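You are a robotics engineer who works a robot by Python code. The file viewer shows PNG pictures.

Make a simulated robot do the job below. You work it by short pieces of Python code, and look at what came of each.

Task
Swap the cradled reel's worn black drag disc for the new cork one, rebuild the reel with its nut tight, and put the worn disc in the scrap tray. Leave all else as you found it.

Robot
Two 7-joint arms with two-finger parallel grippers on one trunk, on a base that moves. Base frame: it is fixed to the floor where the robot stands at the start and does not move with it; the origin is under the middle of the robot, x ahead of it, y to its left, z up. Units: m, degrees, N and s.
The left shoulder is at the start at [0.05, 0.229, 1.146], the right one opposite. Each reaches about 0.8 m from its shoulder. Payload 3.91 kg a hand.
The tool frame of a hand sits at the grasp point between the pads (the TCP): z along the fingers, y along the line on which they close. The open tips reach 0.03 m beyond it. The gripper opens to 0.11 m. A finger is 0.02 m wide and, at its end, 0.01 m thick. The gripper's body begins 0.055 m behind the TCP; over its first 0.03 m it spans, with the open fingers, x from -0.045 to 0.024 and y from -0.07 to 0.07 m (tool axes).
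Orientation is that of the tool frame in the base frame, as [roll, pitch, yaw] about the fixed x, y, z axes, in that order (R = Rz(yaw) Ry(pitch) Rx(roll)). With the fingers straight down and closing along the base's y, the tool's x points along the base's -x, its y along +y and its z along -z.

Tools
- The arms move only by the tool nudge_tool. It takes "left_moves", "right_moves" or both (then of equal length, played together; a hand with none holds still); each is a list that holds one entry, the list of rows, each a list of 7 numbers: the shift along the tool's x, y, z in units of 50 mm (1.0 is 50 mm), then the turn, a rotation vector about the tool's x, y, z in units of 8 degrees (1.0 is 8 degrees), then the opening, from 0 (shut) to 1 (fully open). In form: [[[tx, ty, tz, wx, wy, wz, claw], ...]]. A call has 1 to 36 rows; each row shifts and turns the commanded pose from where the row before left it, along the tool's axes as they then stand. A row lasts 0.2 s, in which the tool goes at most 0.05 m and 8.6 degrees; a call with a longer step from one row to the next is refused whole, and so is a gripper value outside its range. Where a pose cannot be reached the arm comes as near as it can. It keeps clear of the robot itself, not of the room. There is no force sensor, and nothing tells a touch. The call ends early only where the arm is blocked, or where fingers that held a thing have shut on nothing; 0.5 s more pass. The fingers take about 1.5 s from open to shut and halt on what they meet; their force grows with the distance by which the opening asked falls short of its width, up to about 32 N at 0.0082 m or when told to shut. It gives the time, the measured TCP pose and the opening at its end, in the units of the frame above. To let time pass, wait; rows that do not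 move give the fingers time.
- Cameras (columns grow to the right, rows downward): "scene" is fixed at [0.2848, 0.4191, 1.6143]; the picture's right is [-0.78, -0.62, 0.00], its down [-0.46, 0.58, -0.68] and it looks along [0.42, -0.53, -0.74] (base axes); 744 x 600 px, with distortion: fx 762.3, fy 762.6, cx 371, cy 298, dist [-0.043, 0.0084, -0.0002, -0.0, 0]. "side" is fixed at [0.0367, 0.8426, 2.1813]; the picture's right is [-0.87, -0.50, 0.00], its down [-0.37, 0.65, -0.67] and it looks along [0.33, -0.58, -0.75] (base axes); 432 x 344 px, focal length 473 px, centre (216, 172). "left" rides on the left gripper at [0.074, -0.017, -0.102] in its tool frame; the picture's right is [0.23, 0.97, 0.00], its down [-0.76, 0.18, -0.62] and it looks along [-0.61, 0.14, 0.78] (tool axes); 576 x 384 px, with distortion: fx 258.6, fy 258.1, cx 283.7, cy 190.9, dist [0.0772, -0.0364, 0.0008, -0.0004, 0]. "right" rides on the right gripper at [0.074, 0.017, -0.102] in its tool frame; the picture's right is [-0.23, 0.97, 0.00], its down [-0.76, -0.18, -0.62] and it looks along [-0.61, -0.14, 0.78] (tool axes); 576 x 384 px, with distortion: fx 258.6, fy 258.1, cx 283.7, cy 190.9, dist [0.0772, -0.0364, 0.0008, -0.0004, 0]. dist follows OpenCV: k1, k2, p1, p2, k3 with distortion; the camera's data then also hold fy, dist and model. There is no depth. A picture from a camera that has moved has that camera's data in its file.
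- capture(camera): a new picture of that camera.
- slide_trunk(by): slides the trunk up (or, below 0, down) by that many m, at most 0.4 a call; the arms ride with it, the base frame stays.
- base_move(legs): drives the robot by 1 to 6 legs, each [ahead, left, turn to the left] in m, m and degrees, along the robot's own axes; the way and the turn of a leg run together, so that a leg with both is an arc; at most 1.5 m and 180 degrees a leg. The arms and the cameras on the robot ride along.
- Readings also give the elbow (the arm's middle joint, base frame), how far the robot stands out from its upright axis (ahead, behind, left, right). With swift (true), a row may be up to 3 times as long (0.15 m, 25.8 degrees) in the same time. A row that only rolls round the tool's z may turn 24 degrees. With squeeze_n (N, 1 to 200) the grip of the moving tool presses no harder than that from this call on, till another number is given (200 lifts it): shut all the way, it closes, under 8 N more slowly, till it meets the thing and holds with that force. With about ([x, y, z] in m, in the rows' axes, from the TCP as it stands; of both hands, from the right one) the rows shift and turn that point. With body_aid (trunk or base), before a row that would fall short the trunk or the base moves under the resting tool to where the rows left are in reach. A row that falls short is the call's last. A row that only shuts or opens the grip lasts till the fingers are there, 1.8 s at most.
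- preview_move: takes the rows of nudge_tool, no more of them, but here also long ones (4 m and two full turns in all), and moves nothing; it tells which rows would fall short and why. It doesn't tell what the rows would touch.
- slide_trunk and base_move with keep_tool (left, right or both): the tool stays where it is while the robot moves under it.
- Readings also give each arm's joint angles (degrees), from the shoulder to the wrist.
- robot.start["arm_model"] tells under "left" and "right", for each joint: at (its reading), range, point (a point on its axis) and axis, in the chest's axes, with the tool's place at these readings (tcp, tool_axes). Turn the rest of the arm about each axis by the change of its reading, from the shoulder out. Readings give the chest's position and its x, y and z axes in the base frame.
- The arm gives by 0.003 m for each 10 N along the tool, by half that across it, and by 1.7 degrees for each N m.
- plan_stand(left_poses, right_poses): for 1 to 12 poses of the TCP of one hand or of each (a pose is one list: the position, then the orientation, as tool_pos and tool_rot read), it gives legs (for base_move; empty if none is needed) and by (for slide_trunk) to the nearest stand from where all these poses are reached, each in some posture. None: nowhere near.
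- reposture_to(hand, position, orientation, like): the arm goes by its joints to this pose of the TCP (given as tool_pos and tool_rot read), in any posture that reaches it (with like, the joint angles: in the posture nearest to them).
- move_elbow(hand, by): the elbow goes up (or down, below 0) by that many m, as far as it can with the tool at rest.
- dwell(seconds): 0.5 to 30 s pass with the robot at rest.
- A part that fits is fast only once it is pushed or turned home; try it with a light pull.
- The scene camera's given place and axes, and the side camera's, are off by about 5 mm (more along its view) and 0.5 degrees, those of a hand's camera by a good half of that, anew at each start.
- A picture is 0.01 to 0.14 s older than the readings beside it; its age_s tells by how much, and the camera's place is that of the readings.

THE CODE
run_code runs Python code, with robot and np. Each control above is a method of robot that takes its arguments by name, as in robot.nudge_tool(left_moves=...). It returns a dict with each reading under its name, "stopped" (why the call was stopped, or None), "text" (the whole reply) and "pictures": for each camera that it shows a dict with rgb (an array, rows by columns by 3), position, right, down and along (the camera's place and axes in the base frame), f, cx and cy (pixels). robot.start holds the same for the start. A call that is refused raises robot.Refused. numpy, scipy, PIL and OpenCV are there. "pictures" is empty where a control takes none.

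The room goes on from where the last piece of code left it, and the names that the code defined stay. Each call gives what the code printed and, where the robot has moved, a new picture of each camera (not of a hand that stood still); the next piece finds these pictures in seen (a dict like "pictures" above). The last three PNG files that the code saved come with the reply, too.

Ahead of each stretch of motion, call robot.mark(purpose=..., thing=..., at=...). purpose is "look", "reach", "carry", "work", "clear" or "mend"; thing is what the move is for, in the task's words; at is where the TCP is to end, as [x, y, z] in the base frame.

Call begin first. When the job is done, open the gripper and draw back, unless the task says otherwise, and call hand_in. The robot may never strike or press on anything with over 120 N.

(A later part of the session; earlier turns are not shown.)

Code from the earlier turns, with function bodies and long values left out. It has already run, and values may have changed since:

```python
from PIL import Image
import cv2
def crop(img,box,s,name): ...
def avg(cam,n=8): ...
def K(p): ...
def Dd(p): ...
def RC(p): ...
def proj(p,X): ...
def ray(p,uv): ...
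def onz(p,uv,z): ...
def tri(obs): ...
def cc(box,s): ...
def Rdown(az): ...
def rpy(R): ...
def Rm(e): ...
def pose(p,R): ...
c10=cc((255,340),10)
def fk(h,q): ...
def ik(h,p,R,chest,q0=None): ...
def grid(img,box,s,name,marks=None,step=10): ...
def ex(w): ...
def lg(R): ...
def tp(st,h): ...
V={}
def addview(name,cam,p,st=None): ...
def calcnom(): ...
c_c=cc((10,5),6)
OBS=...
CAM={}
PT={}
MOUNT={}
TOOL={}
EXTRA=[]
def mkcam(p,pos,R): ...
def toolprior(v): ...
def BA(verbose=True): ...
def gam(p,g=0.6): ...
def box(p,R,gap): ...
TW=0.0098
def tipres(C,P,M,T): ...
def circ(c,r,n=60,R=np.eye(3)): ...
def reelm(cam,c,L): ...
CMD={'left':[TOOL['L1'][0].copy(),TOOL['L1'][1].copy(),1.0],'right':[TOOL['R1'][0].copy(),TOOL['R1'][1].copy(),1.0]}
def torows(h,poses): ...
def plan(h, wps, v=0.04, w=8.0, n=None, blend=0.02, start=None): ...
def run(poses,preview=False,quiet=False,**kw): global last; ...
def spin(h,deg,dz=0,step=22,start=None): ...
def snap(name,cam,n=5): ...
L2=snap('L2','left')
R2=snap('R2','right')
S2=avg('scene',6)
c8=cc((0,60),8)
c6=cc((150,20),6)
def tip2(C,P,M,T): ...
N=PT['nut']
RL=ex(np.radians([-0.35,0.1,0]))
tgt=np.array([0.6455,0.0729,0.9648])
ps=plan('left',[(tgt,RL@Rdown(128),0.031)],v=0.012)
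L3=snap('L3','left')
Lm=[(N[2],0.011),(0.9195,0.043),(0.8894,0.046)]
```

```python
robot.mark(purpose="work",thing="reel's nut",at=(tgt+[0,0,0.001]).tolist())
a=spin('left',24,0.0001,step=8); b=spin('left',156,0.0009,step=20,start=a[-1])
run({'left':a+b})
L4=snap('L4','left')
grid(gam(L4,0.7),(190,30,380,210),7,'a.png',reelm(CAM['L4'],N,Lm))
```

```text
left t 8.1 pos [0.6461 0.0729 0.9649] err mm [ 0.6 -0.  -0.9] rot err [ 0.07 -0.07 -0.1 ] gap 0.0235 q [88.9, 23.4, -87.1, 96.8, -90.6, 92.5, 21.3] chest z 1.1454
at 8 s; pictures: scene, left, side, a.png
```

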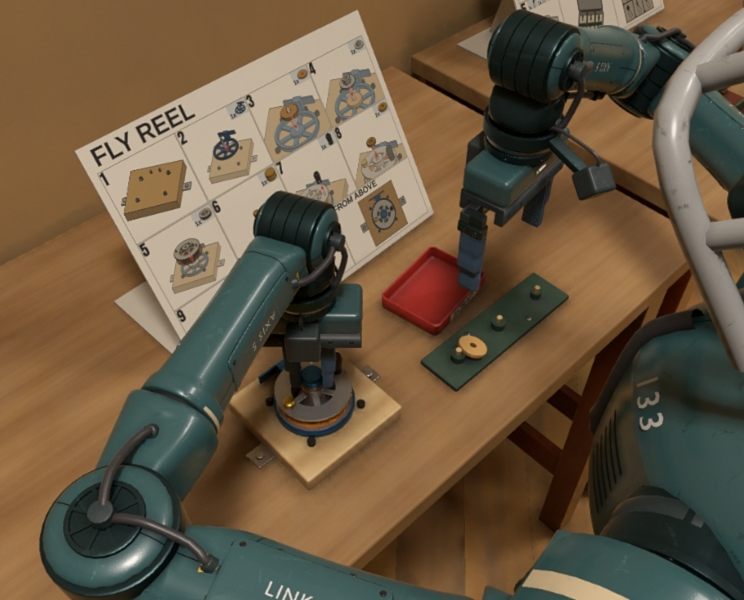

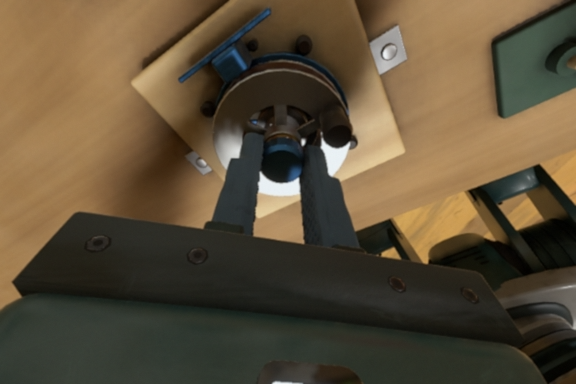

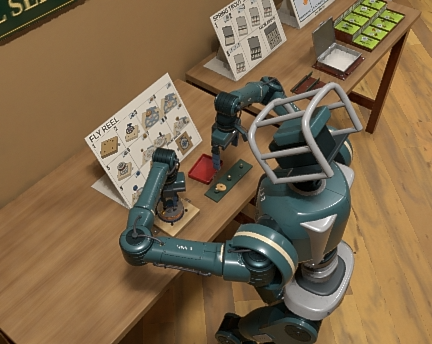

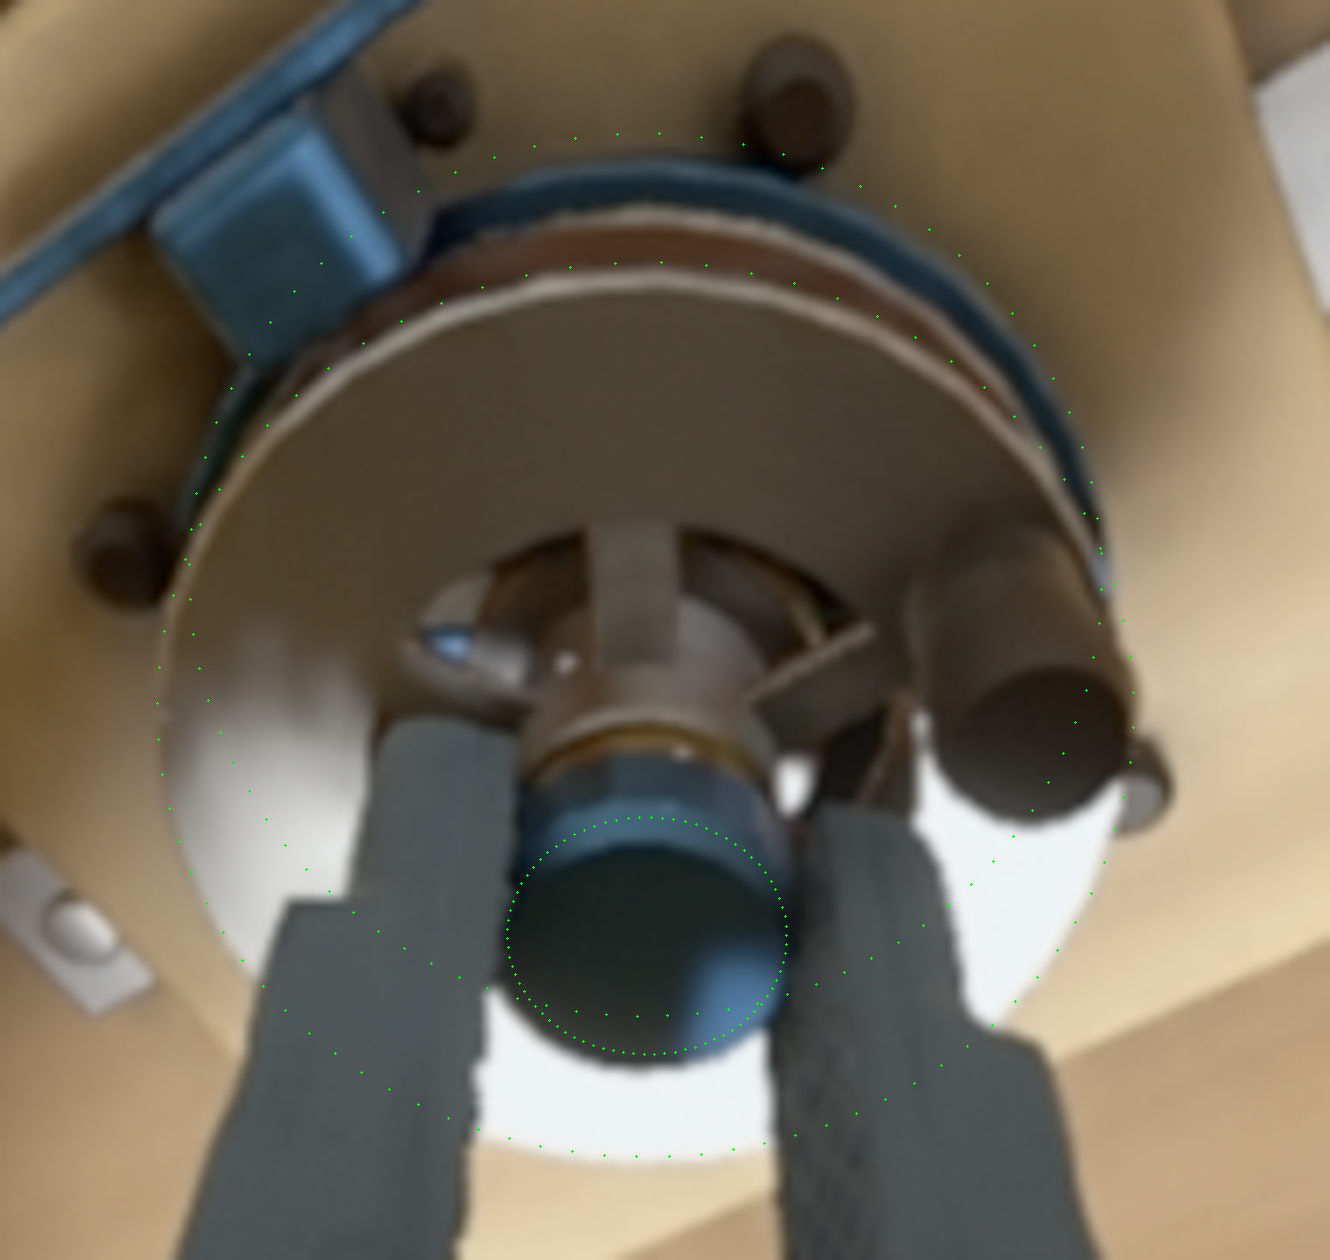

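```python
robot.mark(purpose="work",thing="reel's nut",at=(tgt+[0,0,0.002]).tolist())
run({'left':spin('left',144,0.001,step=21)})
L5=snap('L5','left'); S5=avg('scene',6); R5=snap('R5','right')
grid(gam(L5,0.7),(190,30,380,210),7,'a.png',reelm(CAM['L5'],N,Lm))
grid(gam(S5,0.7),(255,340,375,455),10,'b.png',reelm(CAM['S0'],N,Lm))
grid(gam(R5,0.7),(390,80,500,180),10,'c.png',reelm(CAM['R1'],N,Lm))
```

```text
left t 9.9 pos [0.646  0.073  0.9654] err mm [ 0.5  0.1 -1.4] rot err [ 0.15 -0.11 -0.3 ] gap 0.0235 q [89.8, 23.5, -88.2, 96.9, -89.8, 91.6, 165.2] chest z 1.1459
at 10 s; pictures: scene, left, side, a.png, b.png, c.png
```

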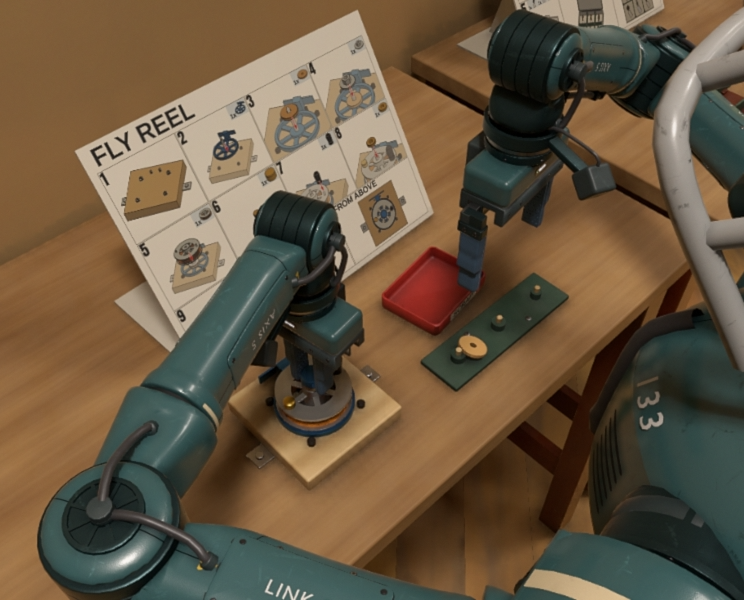

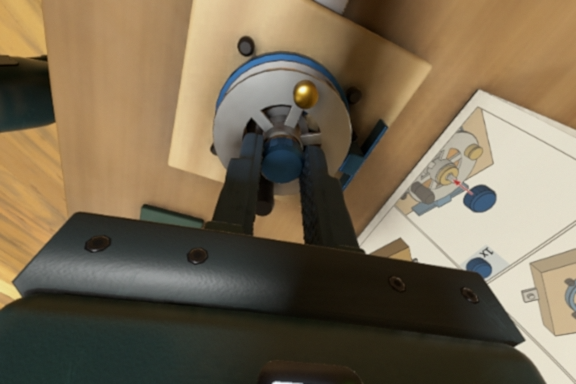

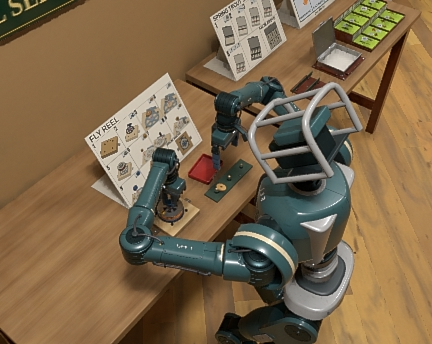

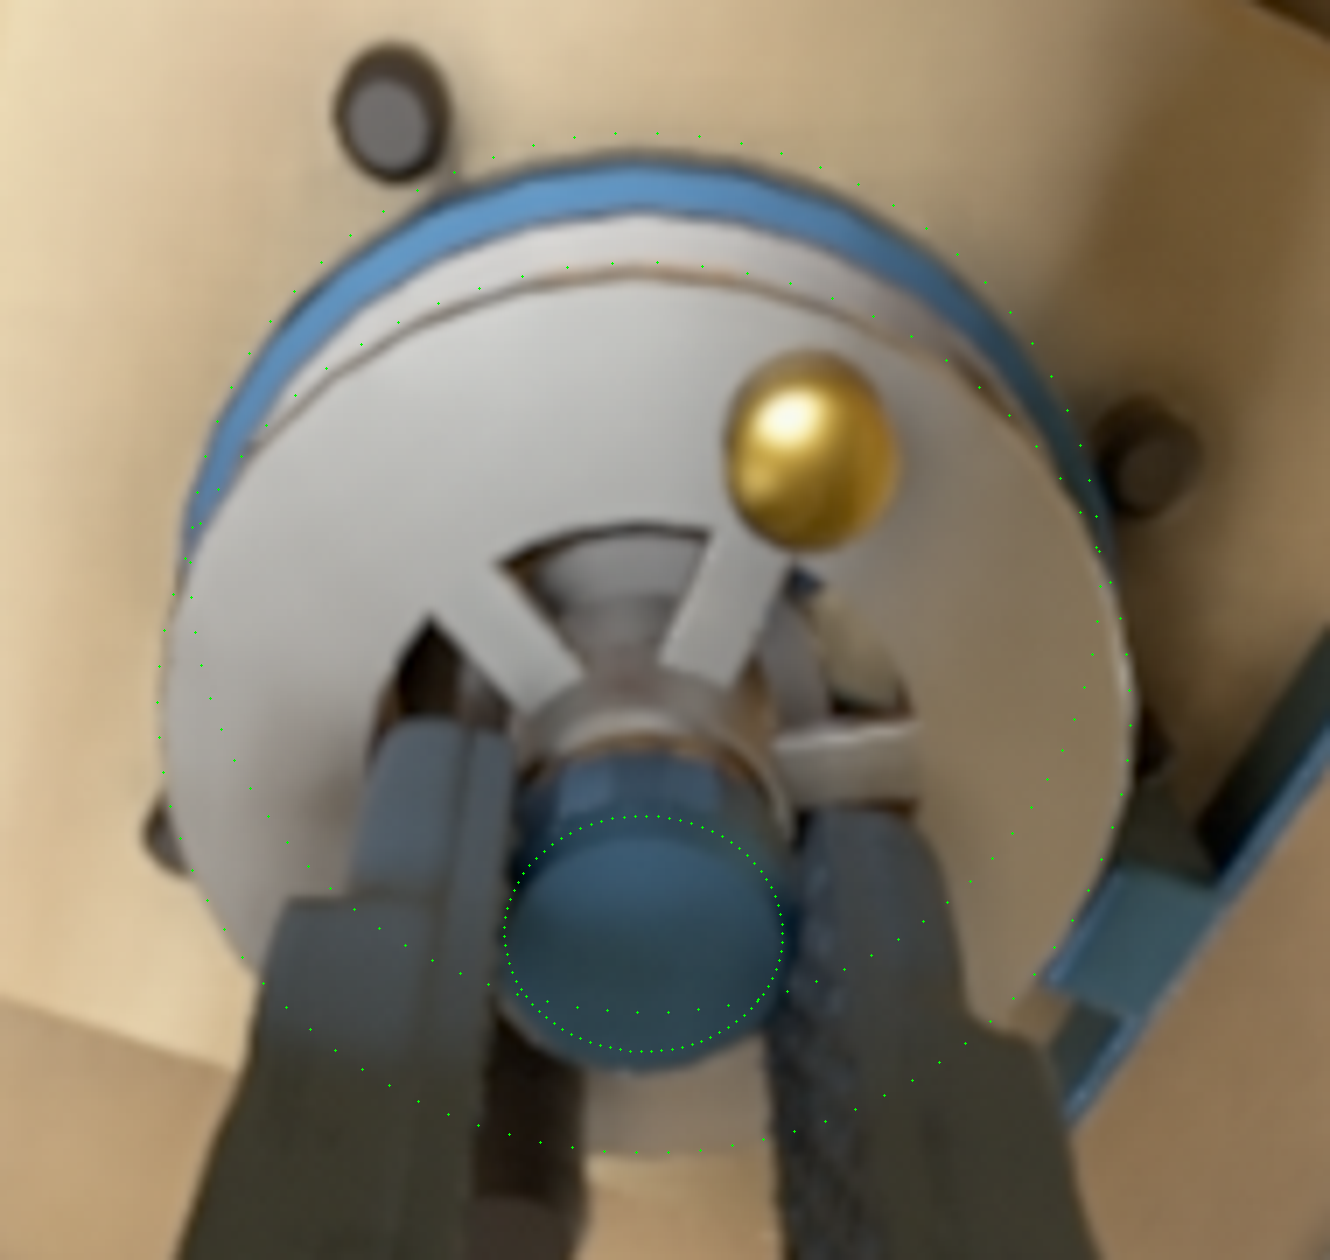

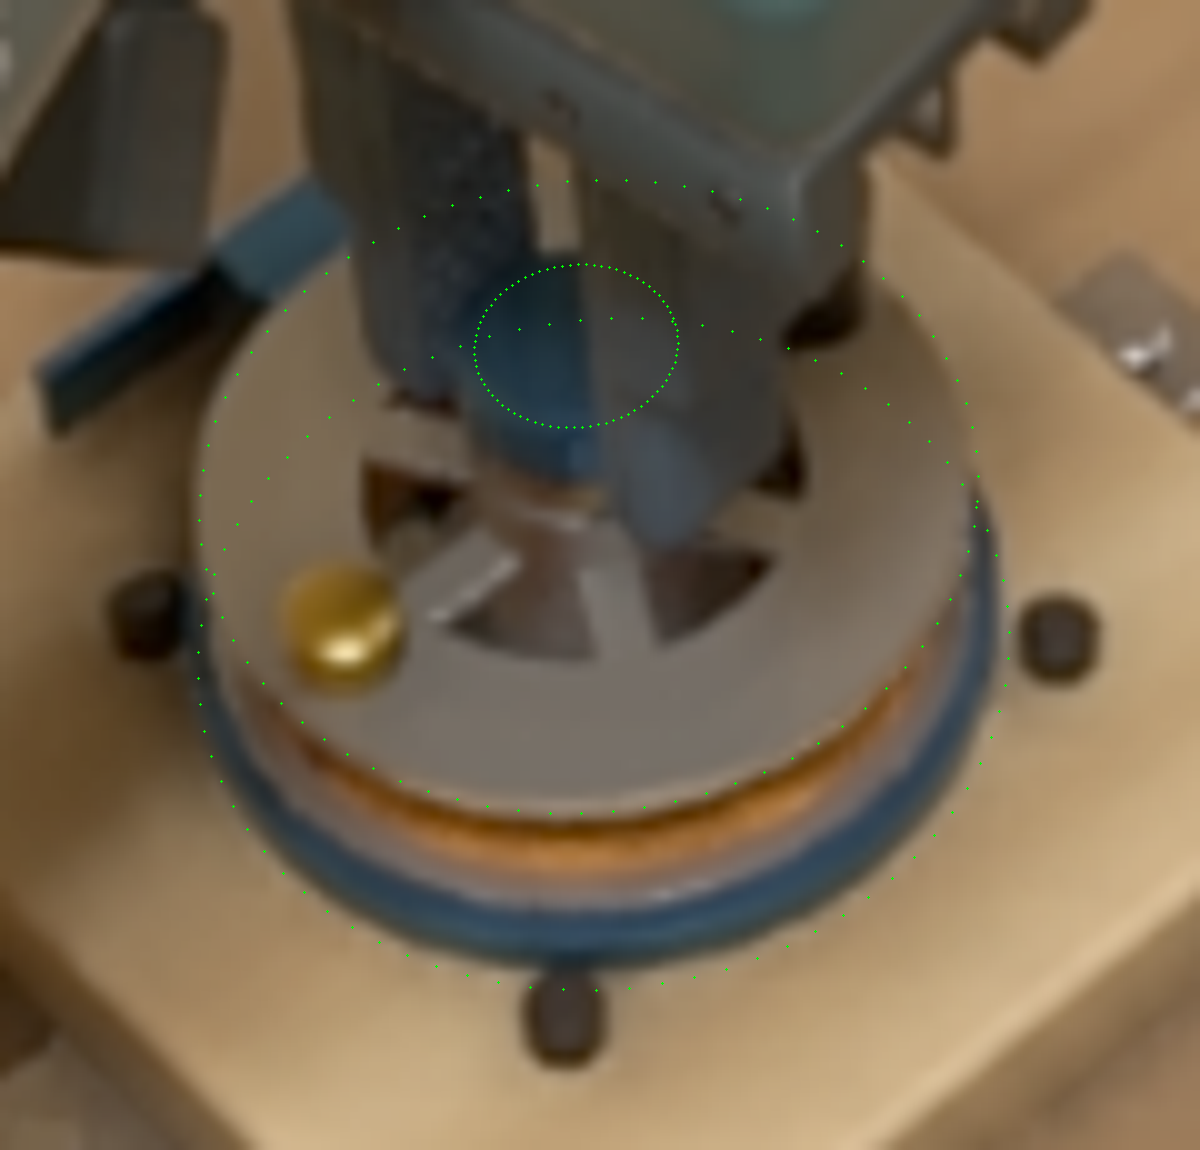

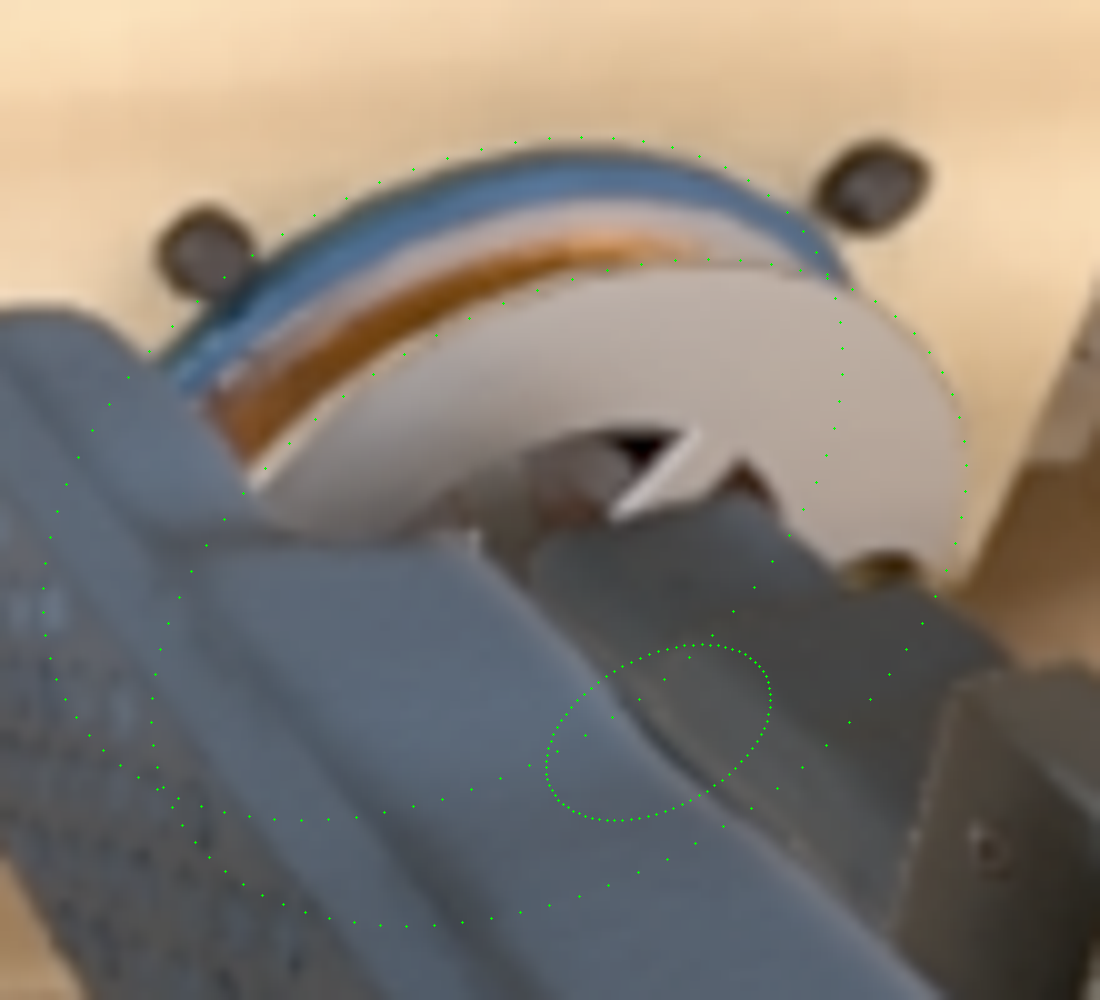

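```python
p,R,g=CMD['left']
robot.mark(purpose="work",thing="reel's nut",at=(p+[0,0,0.002]).tolist())
run({'left':[(p+[0,0,0.002],R,g)]})
L6=snap('L6','left'); S6=avg('scene',6)
def flow(A,B,box):
    g=lambda p:cv2.cvtColor(p['f32'].astype(np.float32),cv2.COLOR_RGB2GRAY)
    a=g(A)[box[1]:box[3],box[0]:box[2]]; W=np.float32([[1,0,box[0]],[0,1,box[1]]])
    try:
        c,W=cv2.findTransformECC(a,g(B),W,cv2.MOTION_TRANSLATION,(3,100,1e-6),None,1)
    except Exception as e: return None
    return np.round([W[0,2]-box[0],W[1,2]-box[1],c],2)
print('scene frame',flow(S5,S6,(285,412,345,436)),'vs start',flow(S2,S6,(285,412,345,436)),flow(S2,S5,(285,412,345,436)))
print('hand: weight',flow(L5,L6,(290,78,322,110)),'peg',flow(L5,L6,(233,32,258,58)))
Image.fromarray(np.hstack([grid(gam(L5,0.7),(230,90,340,200),7,None),grid(gam(L6,0.7),(230,90,340,200),7,None)])).save('a.png')
grid(L5['f32'],(390,110,520,230),8,'b.png')
```

```text
left t 10.5 pos [0.6466 0.073  0.9676] err mm [ 1.1  0.1 -1.2] rot err [ 0.15 -0.01 -0.4 ] gap 0.0235 q [90.0, 23.4, -88.0, 96.8, -89.6, 91.8, 165.1] chest z 1.1459
scene frame [-0.13 -0.82  0.97] vs start [-0.74 -1.74  0.94] [-0.65 -0.87  0.97]
hand: weight [0.37 0.17 1.  ] peg [ 0.67 -0.66  1.  ]
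at 11 s; pictures: scene, side, a.png, b.png
```

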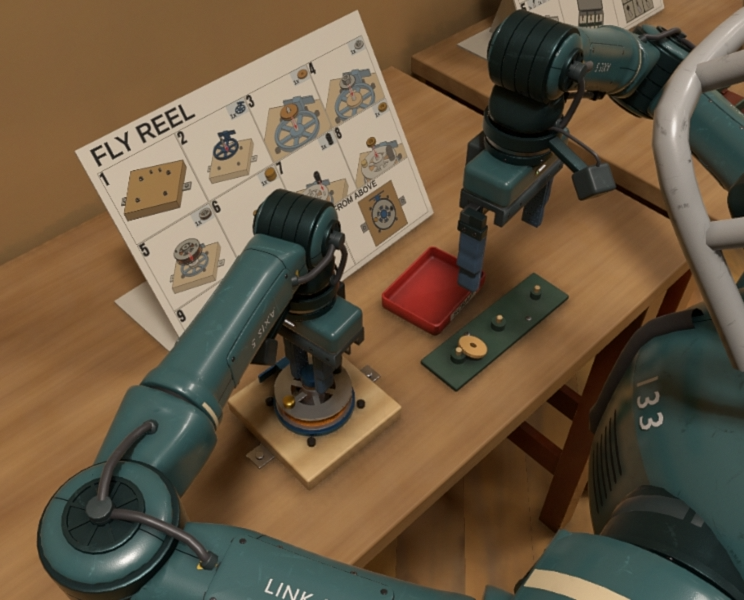

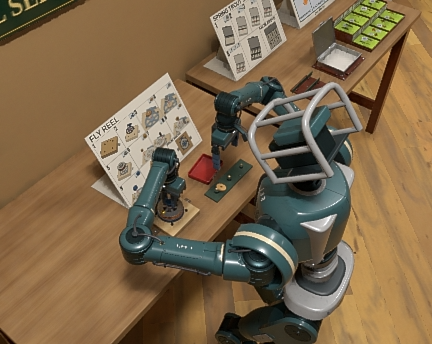

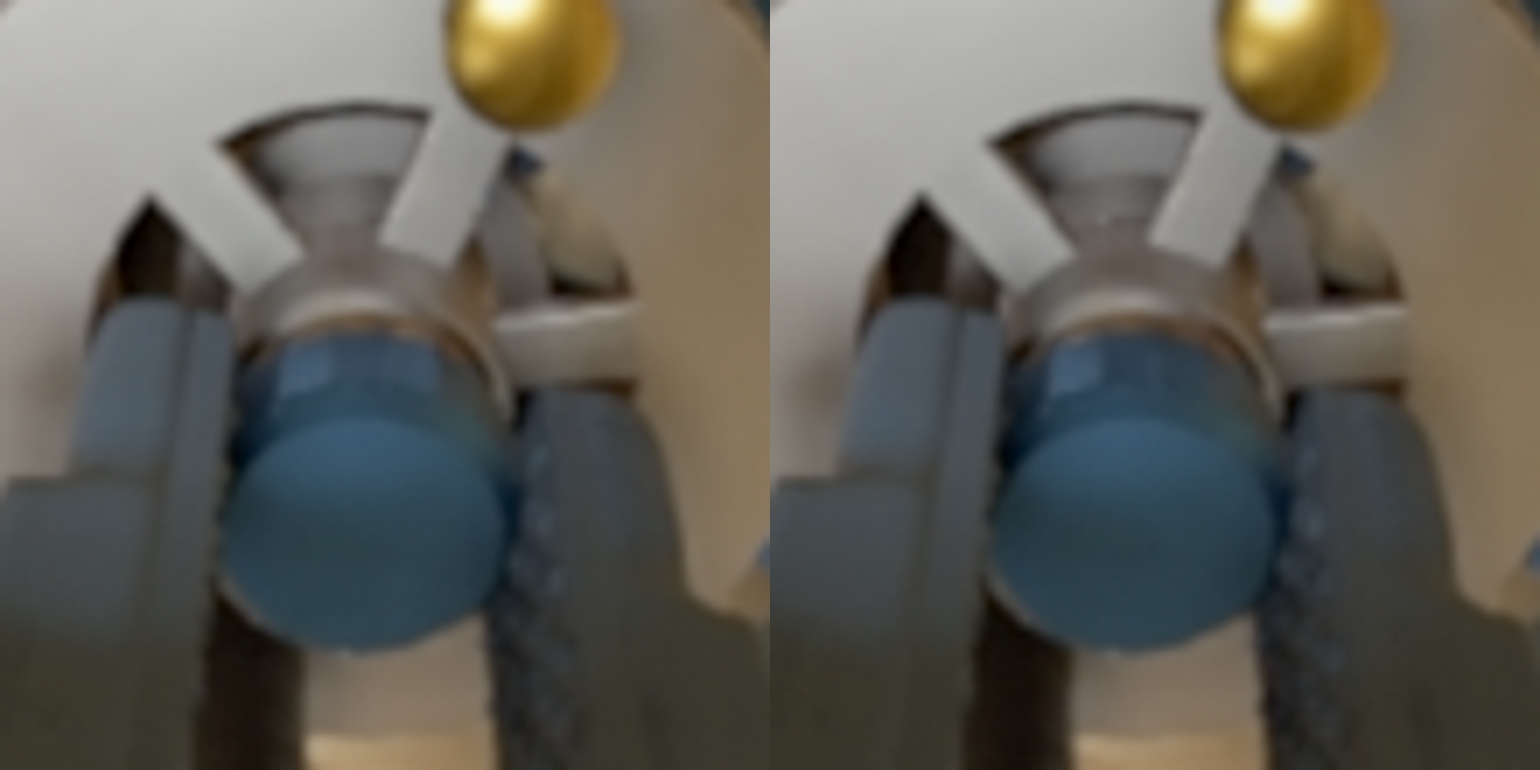

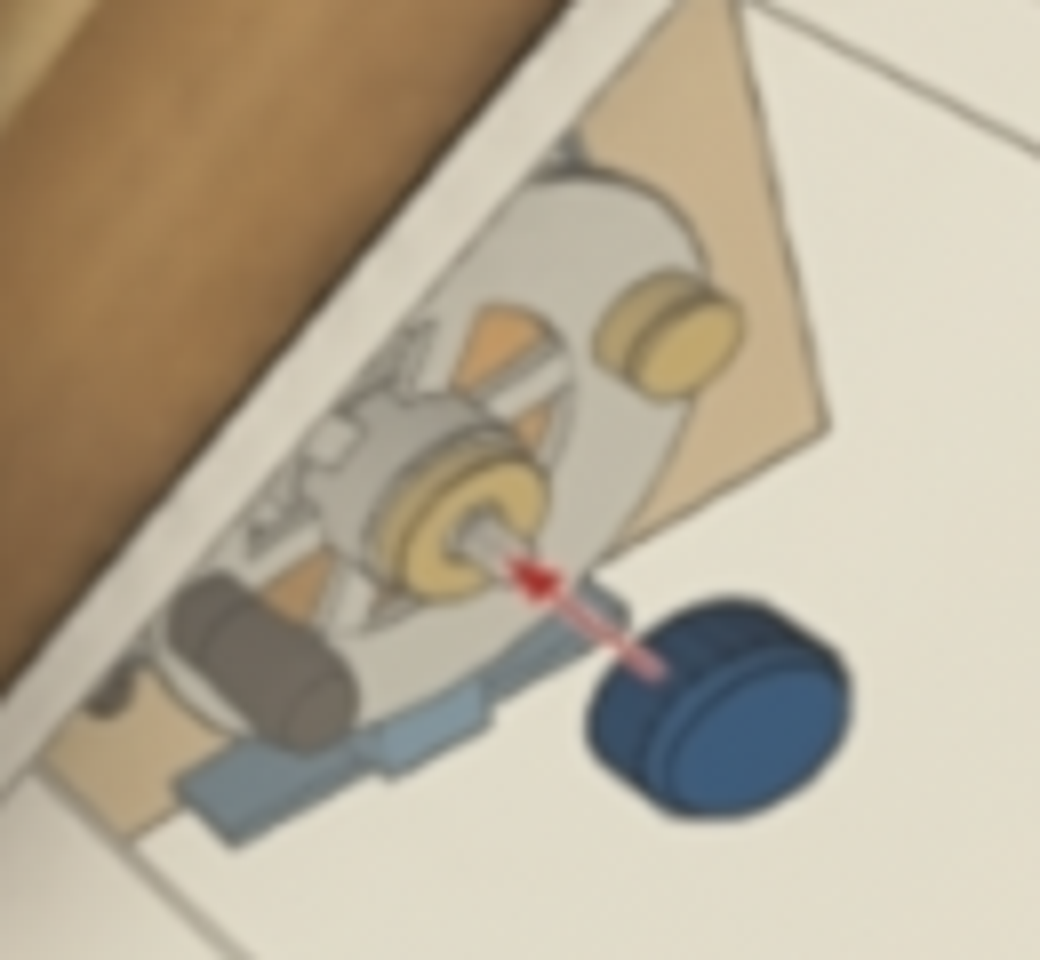

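```python
c7=cc((190,30),7)
def tiles(items,name,half=9,s=16):
    ims=[]
    for n,k in items:
        uv=proj(CAM[n],PT[k] if isinstance(k,str) else k)[0]; b=(int(round(uv[0]))-half,int(round(uv[1]))-half); b=b+(b[0]+2*half+1,b[1]+2*half+1)
        ims.append(grid(gam(V[n]['pic'],0.8),b,s,None,[uv])); TB.append(b)
    while len(ims)%5: ims.append(np.zeros_like(ims[0]))
    Image.fromarray(np.vstack([np.hstack(ims[i:i+5]) for i in range(0,len(ims),5)])).save(name)
from scipy.ndimage import map_coordinates, gaussian_filter1d
def edgepts(p,uv,nrm,rng=3.0,minmag=4):
    t=np.arange(-rng-1,rng+1.01,0.2); out=[];ok=[]
    for a,n_ in zip(uv,nrm):
        tg=np.array([-n_[1],n_[0]])
        pr=np.mean([[map_coordinates(p['f32'][...,c],[a[1]+t*n_[1]+o*tg[1],a[0]+t*n_[0]+o*tg[0]],order=1,mode='nearest') for c in range(3)] for o in(-.5,0,.5)],0)
        g=np.linalg.norm(gaussian_filter1d(pr,3,axis=1,order=1,mode='nearest'),axis=0)*5
        i=5+np.argmax(g[5:-5]); d=0.5*(g[i-1]-g[i+1])/(g[i-1]-2*g[i]+g[i+1]-1e-9)
        out.append(a+n_*(t[i]+0.2*np.clip(d,-1,1))); ok.append(g[i]>minmag and 5<i<len(t)-6 and 2<a[0]<p['rgb'].shape[1]-3 and 2<a[1]<p['rgb'].shape[0]-3)
    return np.array(out),np.array(ok)
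def cedge(cam,c,r,R=np.eye(3),n=72,rng=2.5,p=None,minmag=4):
    uv=proj(cam,circ(c,r,n,R)); tg=np.roll(uv,-1,0)-np.roll(uv,1,0); nr=np.stack([tg[:,1],-tg[:,0]],1); nr/=np.linalg.norm(nr,axis=1)[:,None]
    return edgepts(p or cam,uv,nr,rng,minmag)
def cdist(cam,pts,c,r,R=np.eye(3)):
    uv=proj(cam,circ(c,r,360,R)); d=np.linalg.norm(pts[:,None]-uv[None],axis=2); i=d.argmin(1)
    tg=uv[(i+1)%360]-uv[i-1]; nr=np.stack([tg[:,1],-tg[:,0]],1); nr/=np.linalg.norm(nr,axis=1)[:,None]
    return ((pts-uv[i])*nr).sum(1)
TB=[]
items=[('L3','k1'),('L3','k3'),('L3','c1'),('L3','c2'),('L3','peg1'),('L3','cork'),('L4','k3'),('L4','k1'),('L4','c1'),('L4','c2'),('L5','k3'),('L5','k1')]
tiles(items,'a.png')
kt,res=tri([(CAM['L4'],c7(1033,745)),(CAM['S0'],c10(812,178))]); print(kt-N,res,np.linalg.norm(onz(CAM['L4'],c7(935,745),kt[2])-kt))
```

```text
[-0.0049 -0.0329  0.0002] [array([ 1., -0.]), array([-0.4,  0.2])] 0.007622681326795621
at 11 s; pictures: a.png
```

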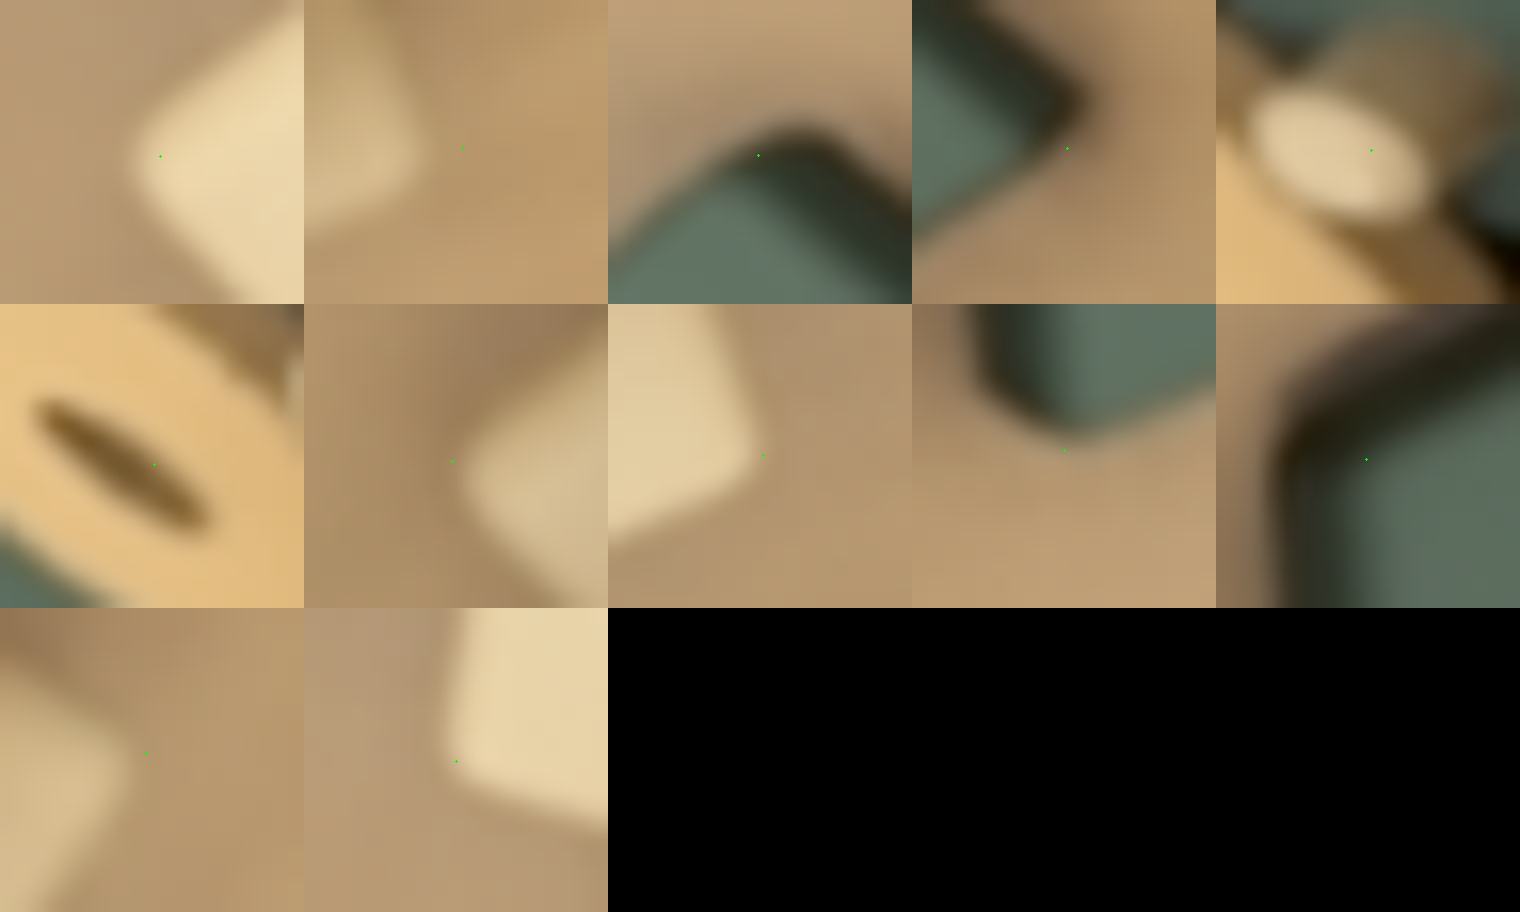

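```python
def addtiles(items,pix,half=9,s=16):
    w=(2*half+1)*s
    for i,((n,k),q) in enumerate(zip(items,pix)):
        if q is not None: OBS[k][n]=(TB[i][0]+(q[0]-(i%5)*w)/s-0.5,TB[i][1]+(q[1]-(i//5)*w)/s-0.5)
addtiles(items,[(128,158),(432,176),(733,166),(1040,160),(1337,155),(124,466),(456,470),(766,466),(1064,444),(1352,476),(134,762),(442,772)])
BA(); print({n:TOOL[n][0] for n in('L2','L3','L4','L5')})
AX=np.array([0.6453,0.0729])
def P3(xy,z): return np.array([xy[0],xy[1],z])
def rewind(h,deg,zlow,zhigh,zend,xy,gap=0.031):
    p,R,g=CMD[h]; go=gap/0.11
    ps=[]
    if abs(p[2]-zlow)>0.0004: ps.append((P3(p,zlow),R,g))
    ps+=[(P3(p,zlow) if ps else p,R,go),(P3(xy,zhigh),R,go)]
    ps+=spin(h,deg,0,step=23.5,start=ps[-1])
    ps+=[(P3(xy,zend),ps[-1][1],go),(P3(xy,zend),ps[-1][1],go),(P3(xy,zend),ps[-1][1],0.0)]
    return ps
robot.mark(purpose="work",thing="reel's nut",at=P3(AX,0.966).tolist())
run({'left':rewind('left',-324,0.9662,0.981,0.9658,AX)})
L7=snap('L7','left'); S7=avg('scene',4)
a=spin('left',12,0.0,step=12); b=spin('left',312,0.0015,step=21,start=a[-1])
run({'left':a+b})
L8=snap('L8','left'); S8=avg('scene',6)
print('frame vs start',flow(S2,S7,(285,412,345,436)),flow(S2,S8,(285,412,345,436)))
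print('hand: weight',flow(L5,L8,(290,78,322,110)),'peg',flow(L5,L8,(233,32,258,58)),'nut',flow(L5,L8,(266,140,298,186)))
Image.fromarray(np.hstack([grid(gam(L5,0.7),(230,90,340,200),7,None),grid(gam(L8,0.7),(230,90,340,200),7,None)])).save('a.png')
```

```text
cost 42.43907765027838 156
scene [-0.0018  0.0062  0.0055  0.0033 -0.0036 -0.0053] [0.0015 0.0015 0.0013 0.0018 0.0017 0.0014]
side [ 0.0025 -0.0001  0.0066  0.0002  0.005  -0.0015] [0.0047 0.0045 0.0051 0.0027 0.0028 0.0034]
left [0.0019 0.     0.0006 0.0016 0.0051 0.0007] [0.0003 0.0003 0.0003 0.0016 0.0013 0.0013]
right [-0.0023  0.0032  0.0035 -0.001   0.0009 -0.0021] [0.0003 0.0003 0.0004 0.0019 0.0017 0.0015]
peg1 [ 0.5615 -0.092   0.8942] [0.0003 0.0004 0.0006] {}
peg2 [ 0.5511 -0.1663  0.8942] [0.0004 0.0005 0.0006] {}
peg3 [ 0.5407 -0.2405  0.8942] [0.0006 0.0007 0.0006] {}
c1 [ 0.5374 -0.0539  0.8759] [0.0003 0.0004 0.0005] {}
c2 [ 0.5951 -0.0618  0.8762] [0.0003 0.0004 0.0006] {'S0': [-0.1, -0.6]}
c3 [ 0.5653 -0.2783  0.8761] [0.0006 0.0008 0.0006] {}
c4 [ 0.507  -0.2699  0.8761] [0.0006 0.0007 0.0006] {}
cork [ 0.5544 -0.1132  0.8879] [0.0004 0.0005 0.0006] {}
k1 [0.5671 0.0138 0.8898] [0.0003 0.0003 0.0005] {}
k2 [0.586  0.1501 0.8899] [0.0004 0.0004 0.0006] {}
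k3 [0.727  0.1309 0.8899] [0.0004 0.0003 0.0006] {'L3': [0.2, -0.7]}
k4 [ 0.709  -0.0059  0.8899] [0.0005 0.0004 0.0006] {}
nut [0.6457 0.0723 0.9455] [0.0009 0.0007 0.0018] {}
{'L2': array([0.647 , 0.0722, 0.9883]), 'L3': array([0.6457, 0.0722, 0.9641]), 'L4': array([0.6459, 0.0728, 0.9648]), 'L5': array([0.6461, 0.0725, 0.9652])}
left t 15.3 pos [0.645  0.0729 0.9644] err mm [-0.3  0.  -1.4] rot err [ 0.07 -0.07 -0.3 ] gap 0.0242 q [87.9, 23.7, -85.9, 97.3, -91.5, 93.1, -158.8] chest z 1.1458
left t 19.2 pos [0.646 0.073 0.966] err mm [ 0.7  0.1 -1.3] rot err [-0.05 -0.11  0.  ] gap 0.0241 q [86.0, 23.3, -83.3, 97.2, -92.9, 95.3, 165.5] chest z 1.1454
frame vs start [-0.7  -0.68  0.93] [ 0.2  -1.26  0.95]
hand: weight [-0.68  0.89  1.  ] peg [ 2.04 -0.26  1.  ] nut [-0.18  1.3   0.97]
at 19 s; pictures: scene, side, a.png
```

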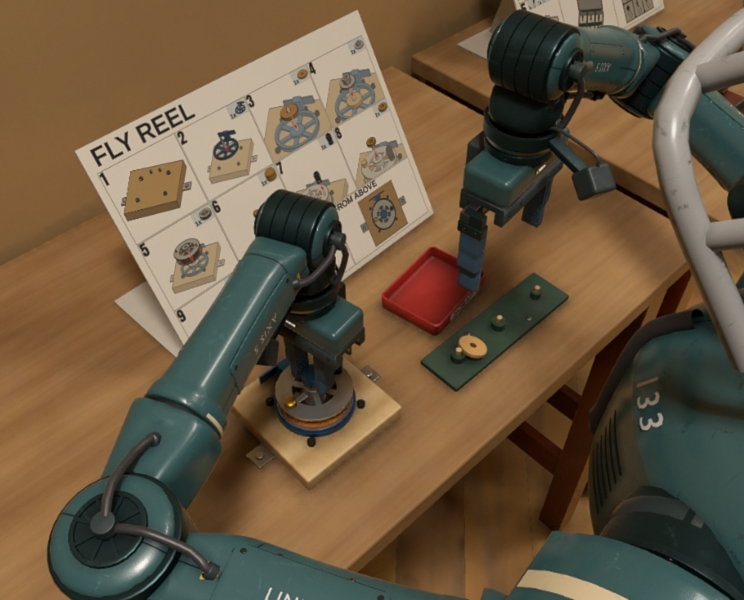

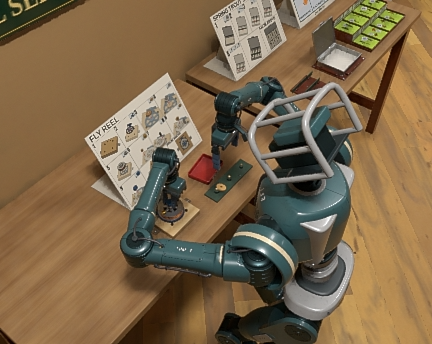

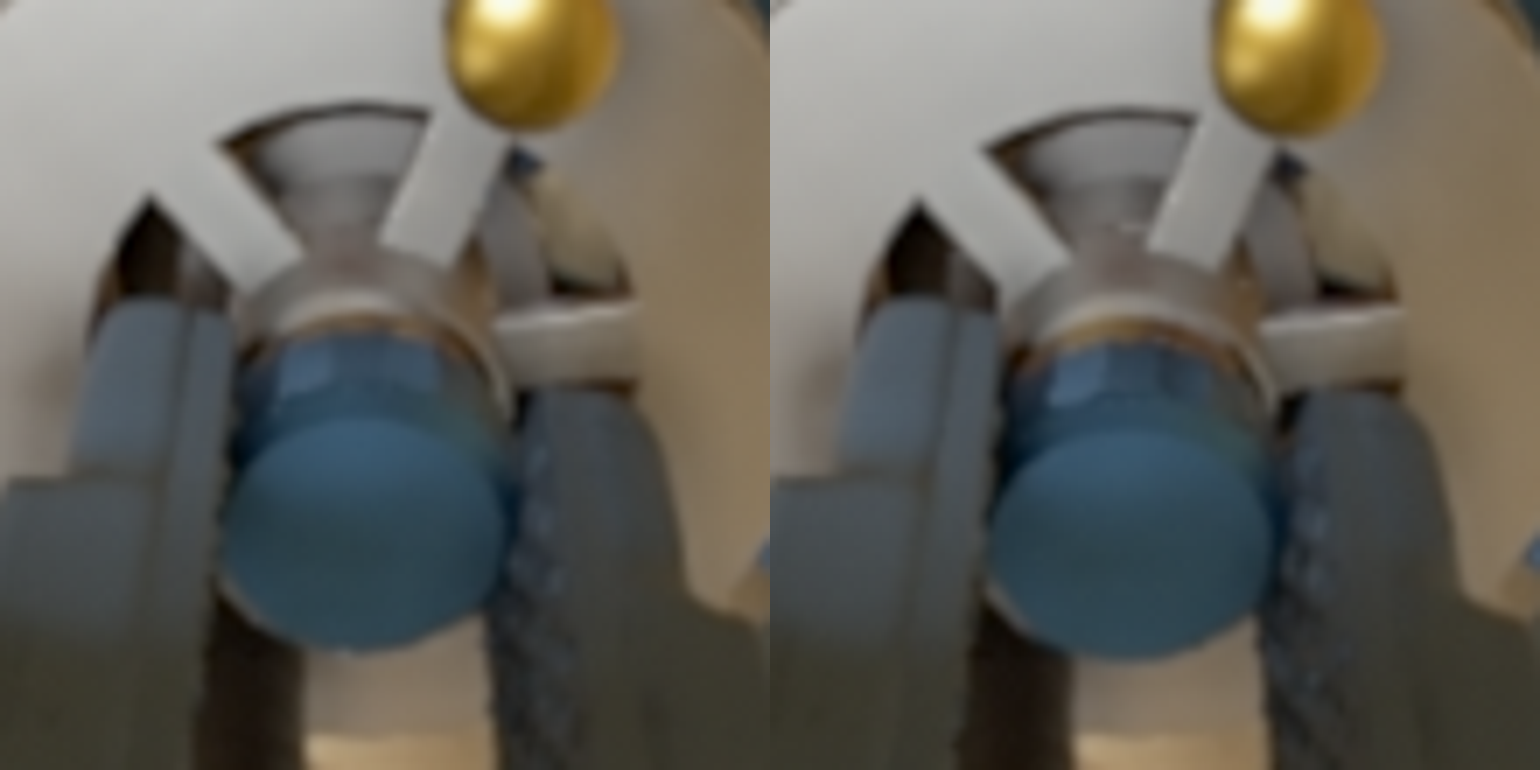

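```python
p,R,g=CMD['left']; NUTFREE=(p.copy(),R.copy())
robot.mark(purpose="work",thing="reel's nut",at=(p+[0,0,0.002]).tolist())
run({'left':[(p+[0,0,0.002],R,g)]})
L9=snap('L9','left'); S9=avg('scene',6)
print('scene frame',flow(S8,S9,(285,412,345,436)))
print('hand: weight',flow(L8,L9,(290,78,322,110)),'peg',flow(L8,L9,(233,32,258,58)),'nut',flow(L8,L9,(266,140,298,186)))
Image.fromarray(np.hstack([grid(gam(L8,0.7),(230,90,340,200),7,None),grid(gam(L9,0.7),(230,90,340,200),7,None)])).save('a.png')
```

```text
left t 19.8 pos [0.6451 0.0728 0.9667] err mm [-0.2 -0.1 -2.6] rot err [-0.05 -0.11 -0.1 ] gap 0.0241 q [86.1, 23.4, -83.1, 97.2, -92.8, 95.4, 165.4] chest z 1.1454
scene frame [-0.1  -0.24  0.99]
hand: weight [0.13 0.07 1.  ] peg [ 0.05 -0.25  1.  ] nut [ 0.02 -0.06  1.  ]
at 20 s; pictures: scene, side, a.png
```

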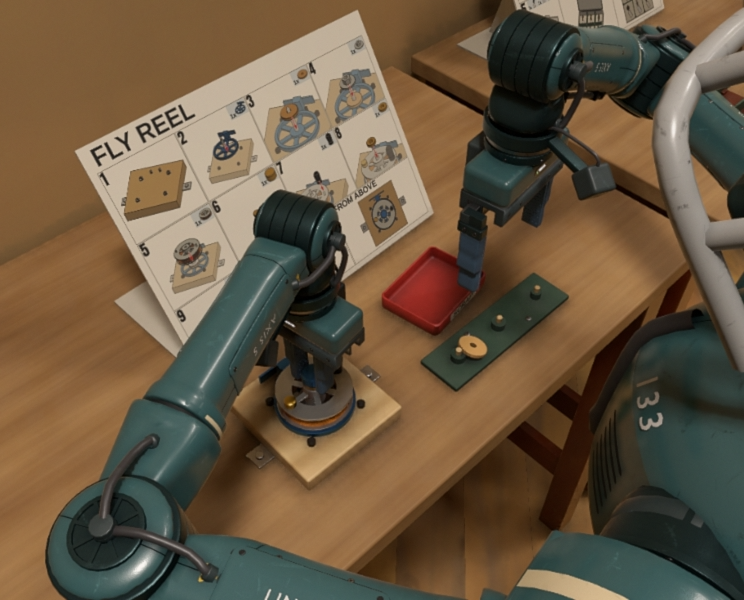

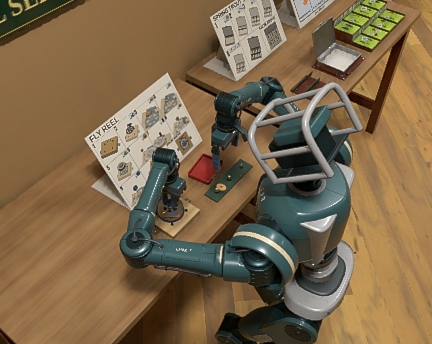

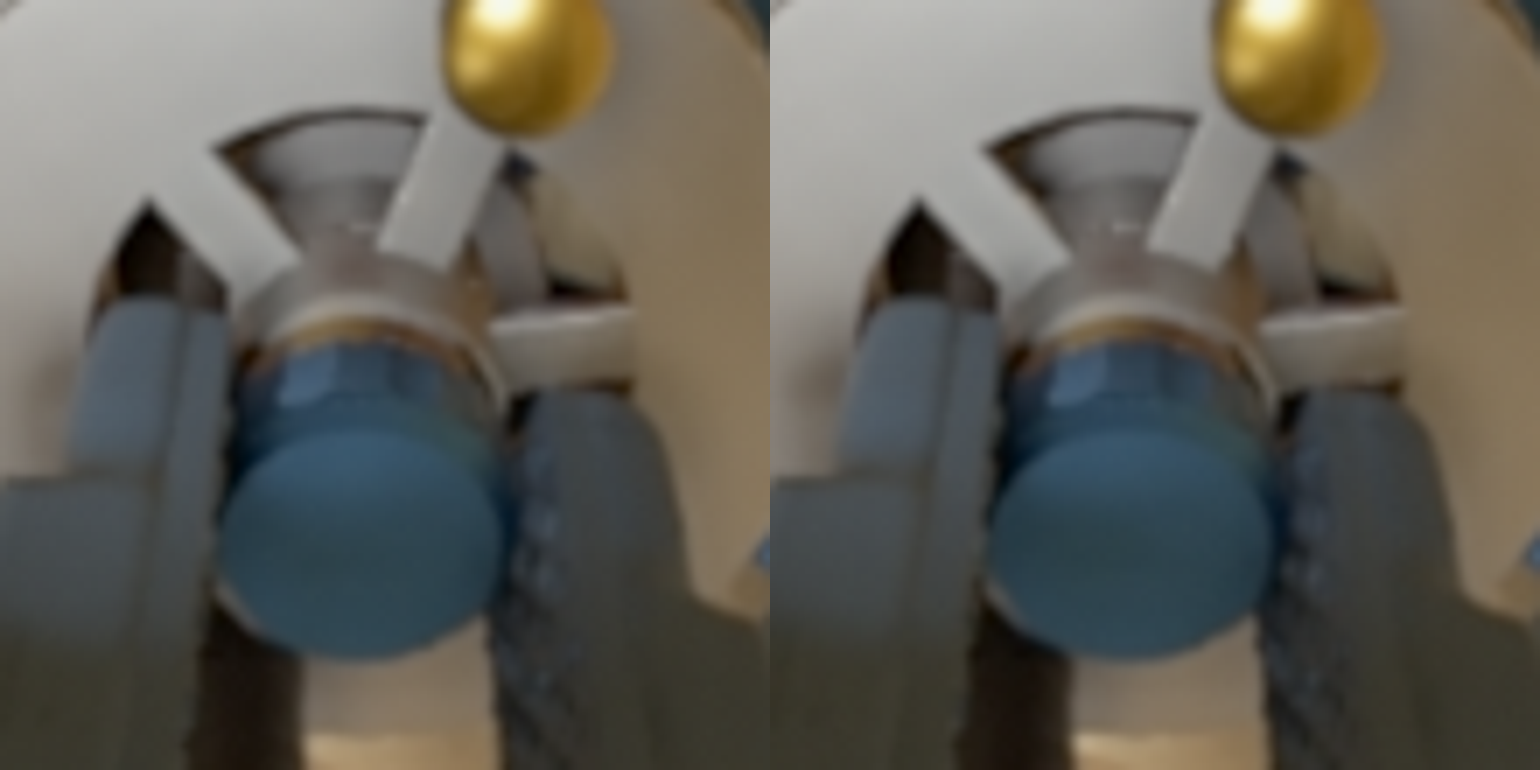

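```python
robot.mark(purpose="work",thing="reel's nut",at=P3(AX,0.970).tolist())
run({'left':rewind('left',-324,0.9665,0.982,0.9672,AX)})
L10=snap('L10','left'); S10=avg('scene',4)
a=spin('left',12,0.0,step=12); b=spin('left',270,0.0009,step=21,start=a[-1]); c=spin('left',42,0.002,step=21,start=b[-1])
run({'left':a+b+c})
L11=snap('L11','left'); S11=avg('scene',6)
print('frame vs start',flow(S2,S10,(285,412,345,436)),flow(S2,S11,(285,412,345,436)))
print('hand: weight',flow(L8,L11,(290,78,322,110)),'peg',flow(L8,L11,(233,32,258,58)),'nut',flow(L8,L11,(266,140,298,186)))
Image.fromarray(np.hstack([grid(gam(L8,0.7),(230,90,340,200),7,None),grid(gam(L11,0.7),(230,90,340,200),7,None)])).save('a.png')
Image.fromarray(np.hstack([grid(gam(x,0.7),(245,90,320,200),7,None) for x in(L3,L7,L10)])).save('b.png')
```

```text
left t 24.5 pos [0.6455 0.0728 0.9666] err mm [ 0.2 -0.1 -0.6] rot err [0.17 0.14 0.1 ] gap 0.0247 q [86.6, 23.4, -84.4, 97.3, -92.2, 94.5, -158.4] chest z 1.1485
left t 28.1 pos [0.6454 0.0739 0.9686] err mm [ 0.1  1.  -1.5] rot err [0.14 0.09 0.1 ] gap 0.0247 q [83.1, 22.8, -79.1, 96.9, -95.0, 98.8, 165.2] chest z 1.1463
frame vs start [ 0.7  -0.56  0.94] [ 0.42 -1.48  0.94]
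hand: weight [-0.71 -0.47  0.99] peg [ 0.65 -0.18  1.  ] nut [ 0.08 -0.83  0.97]
at 28 s; pictures: scene, side, a.png, b.png
```

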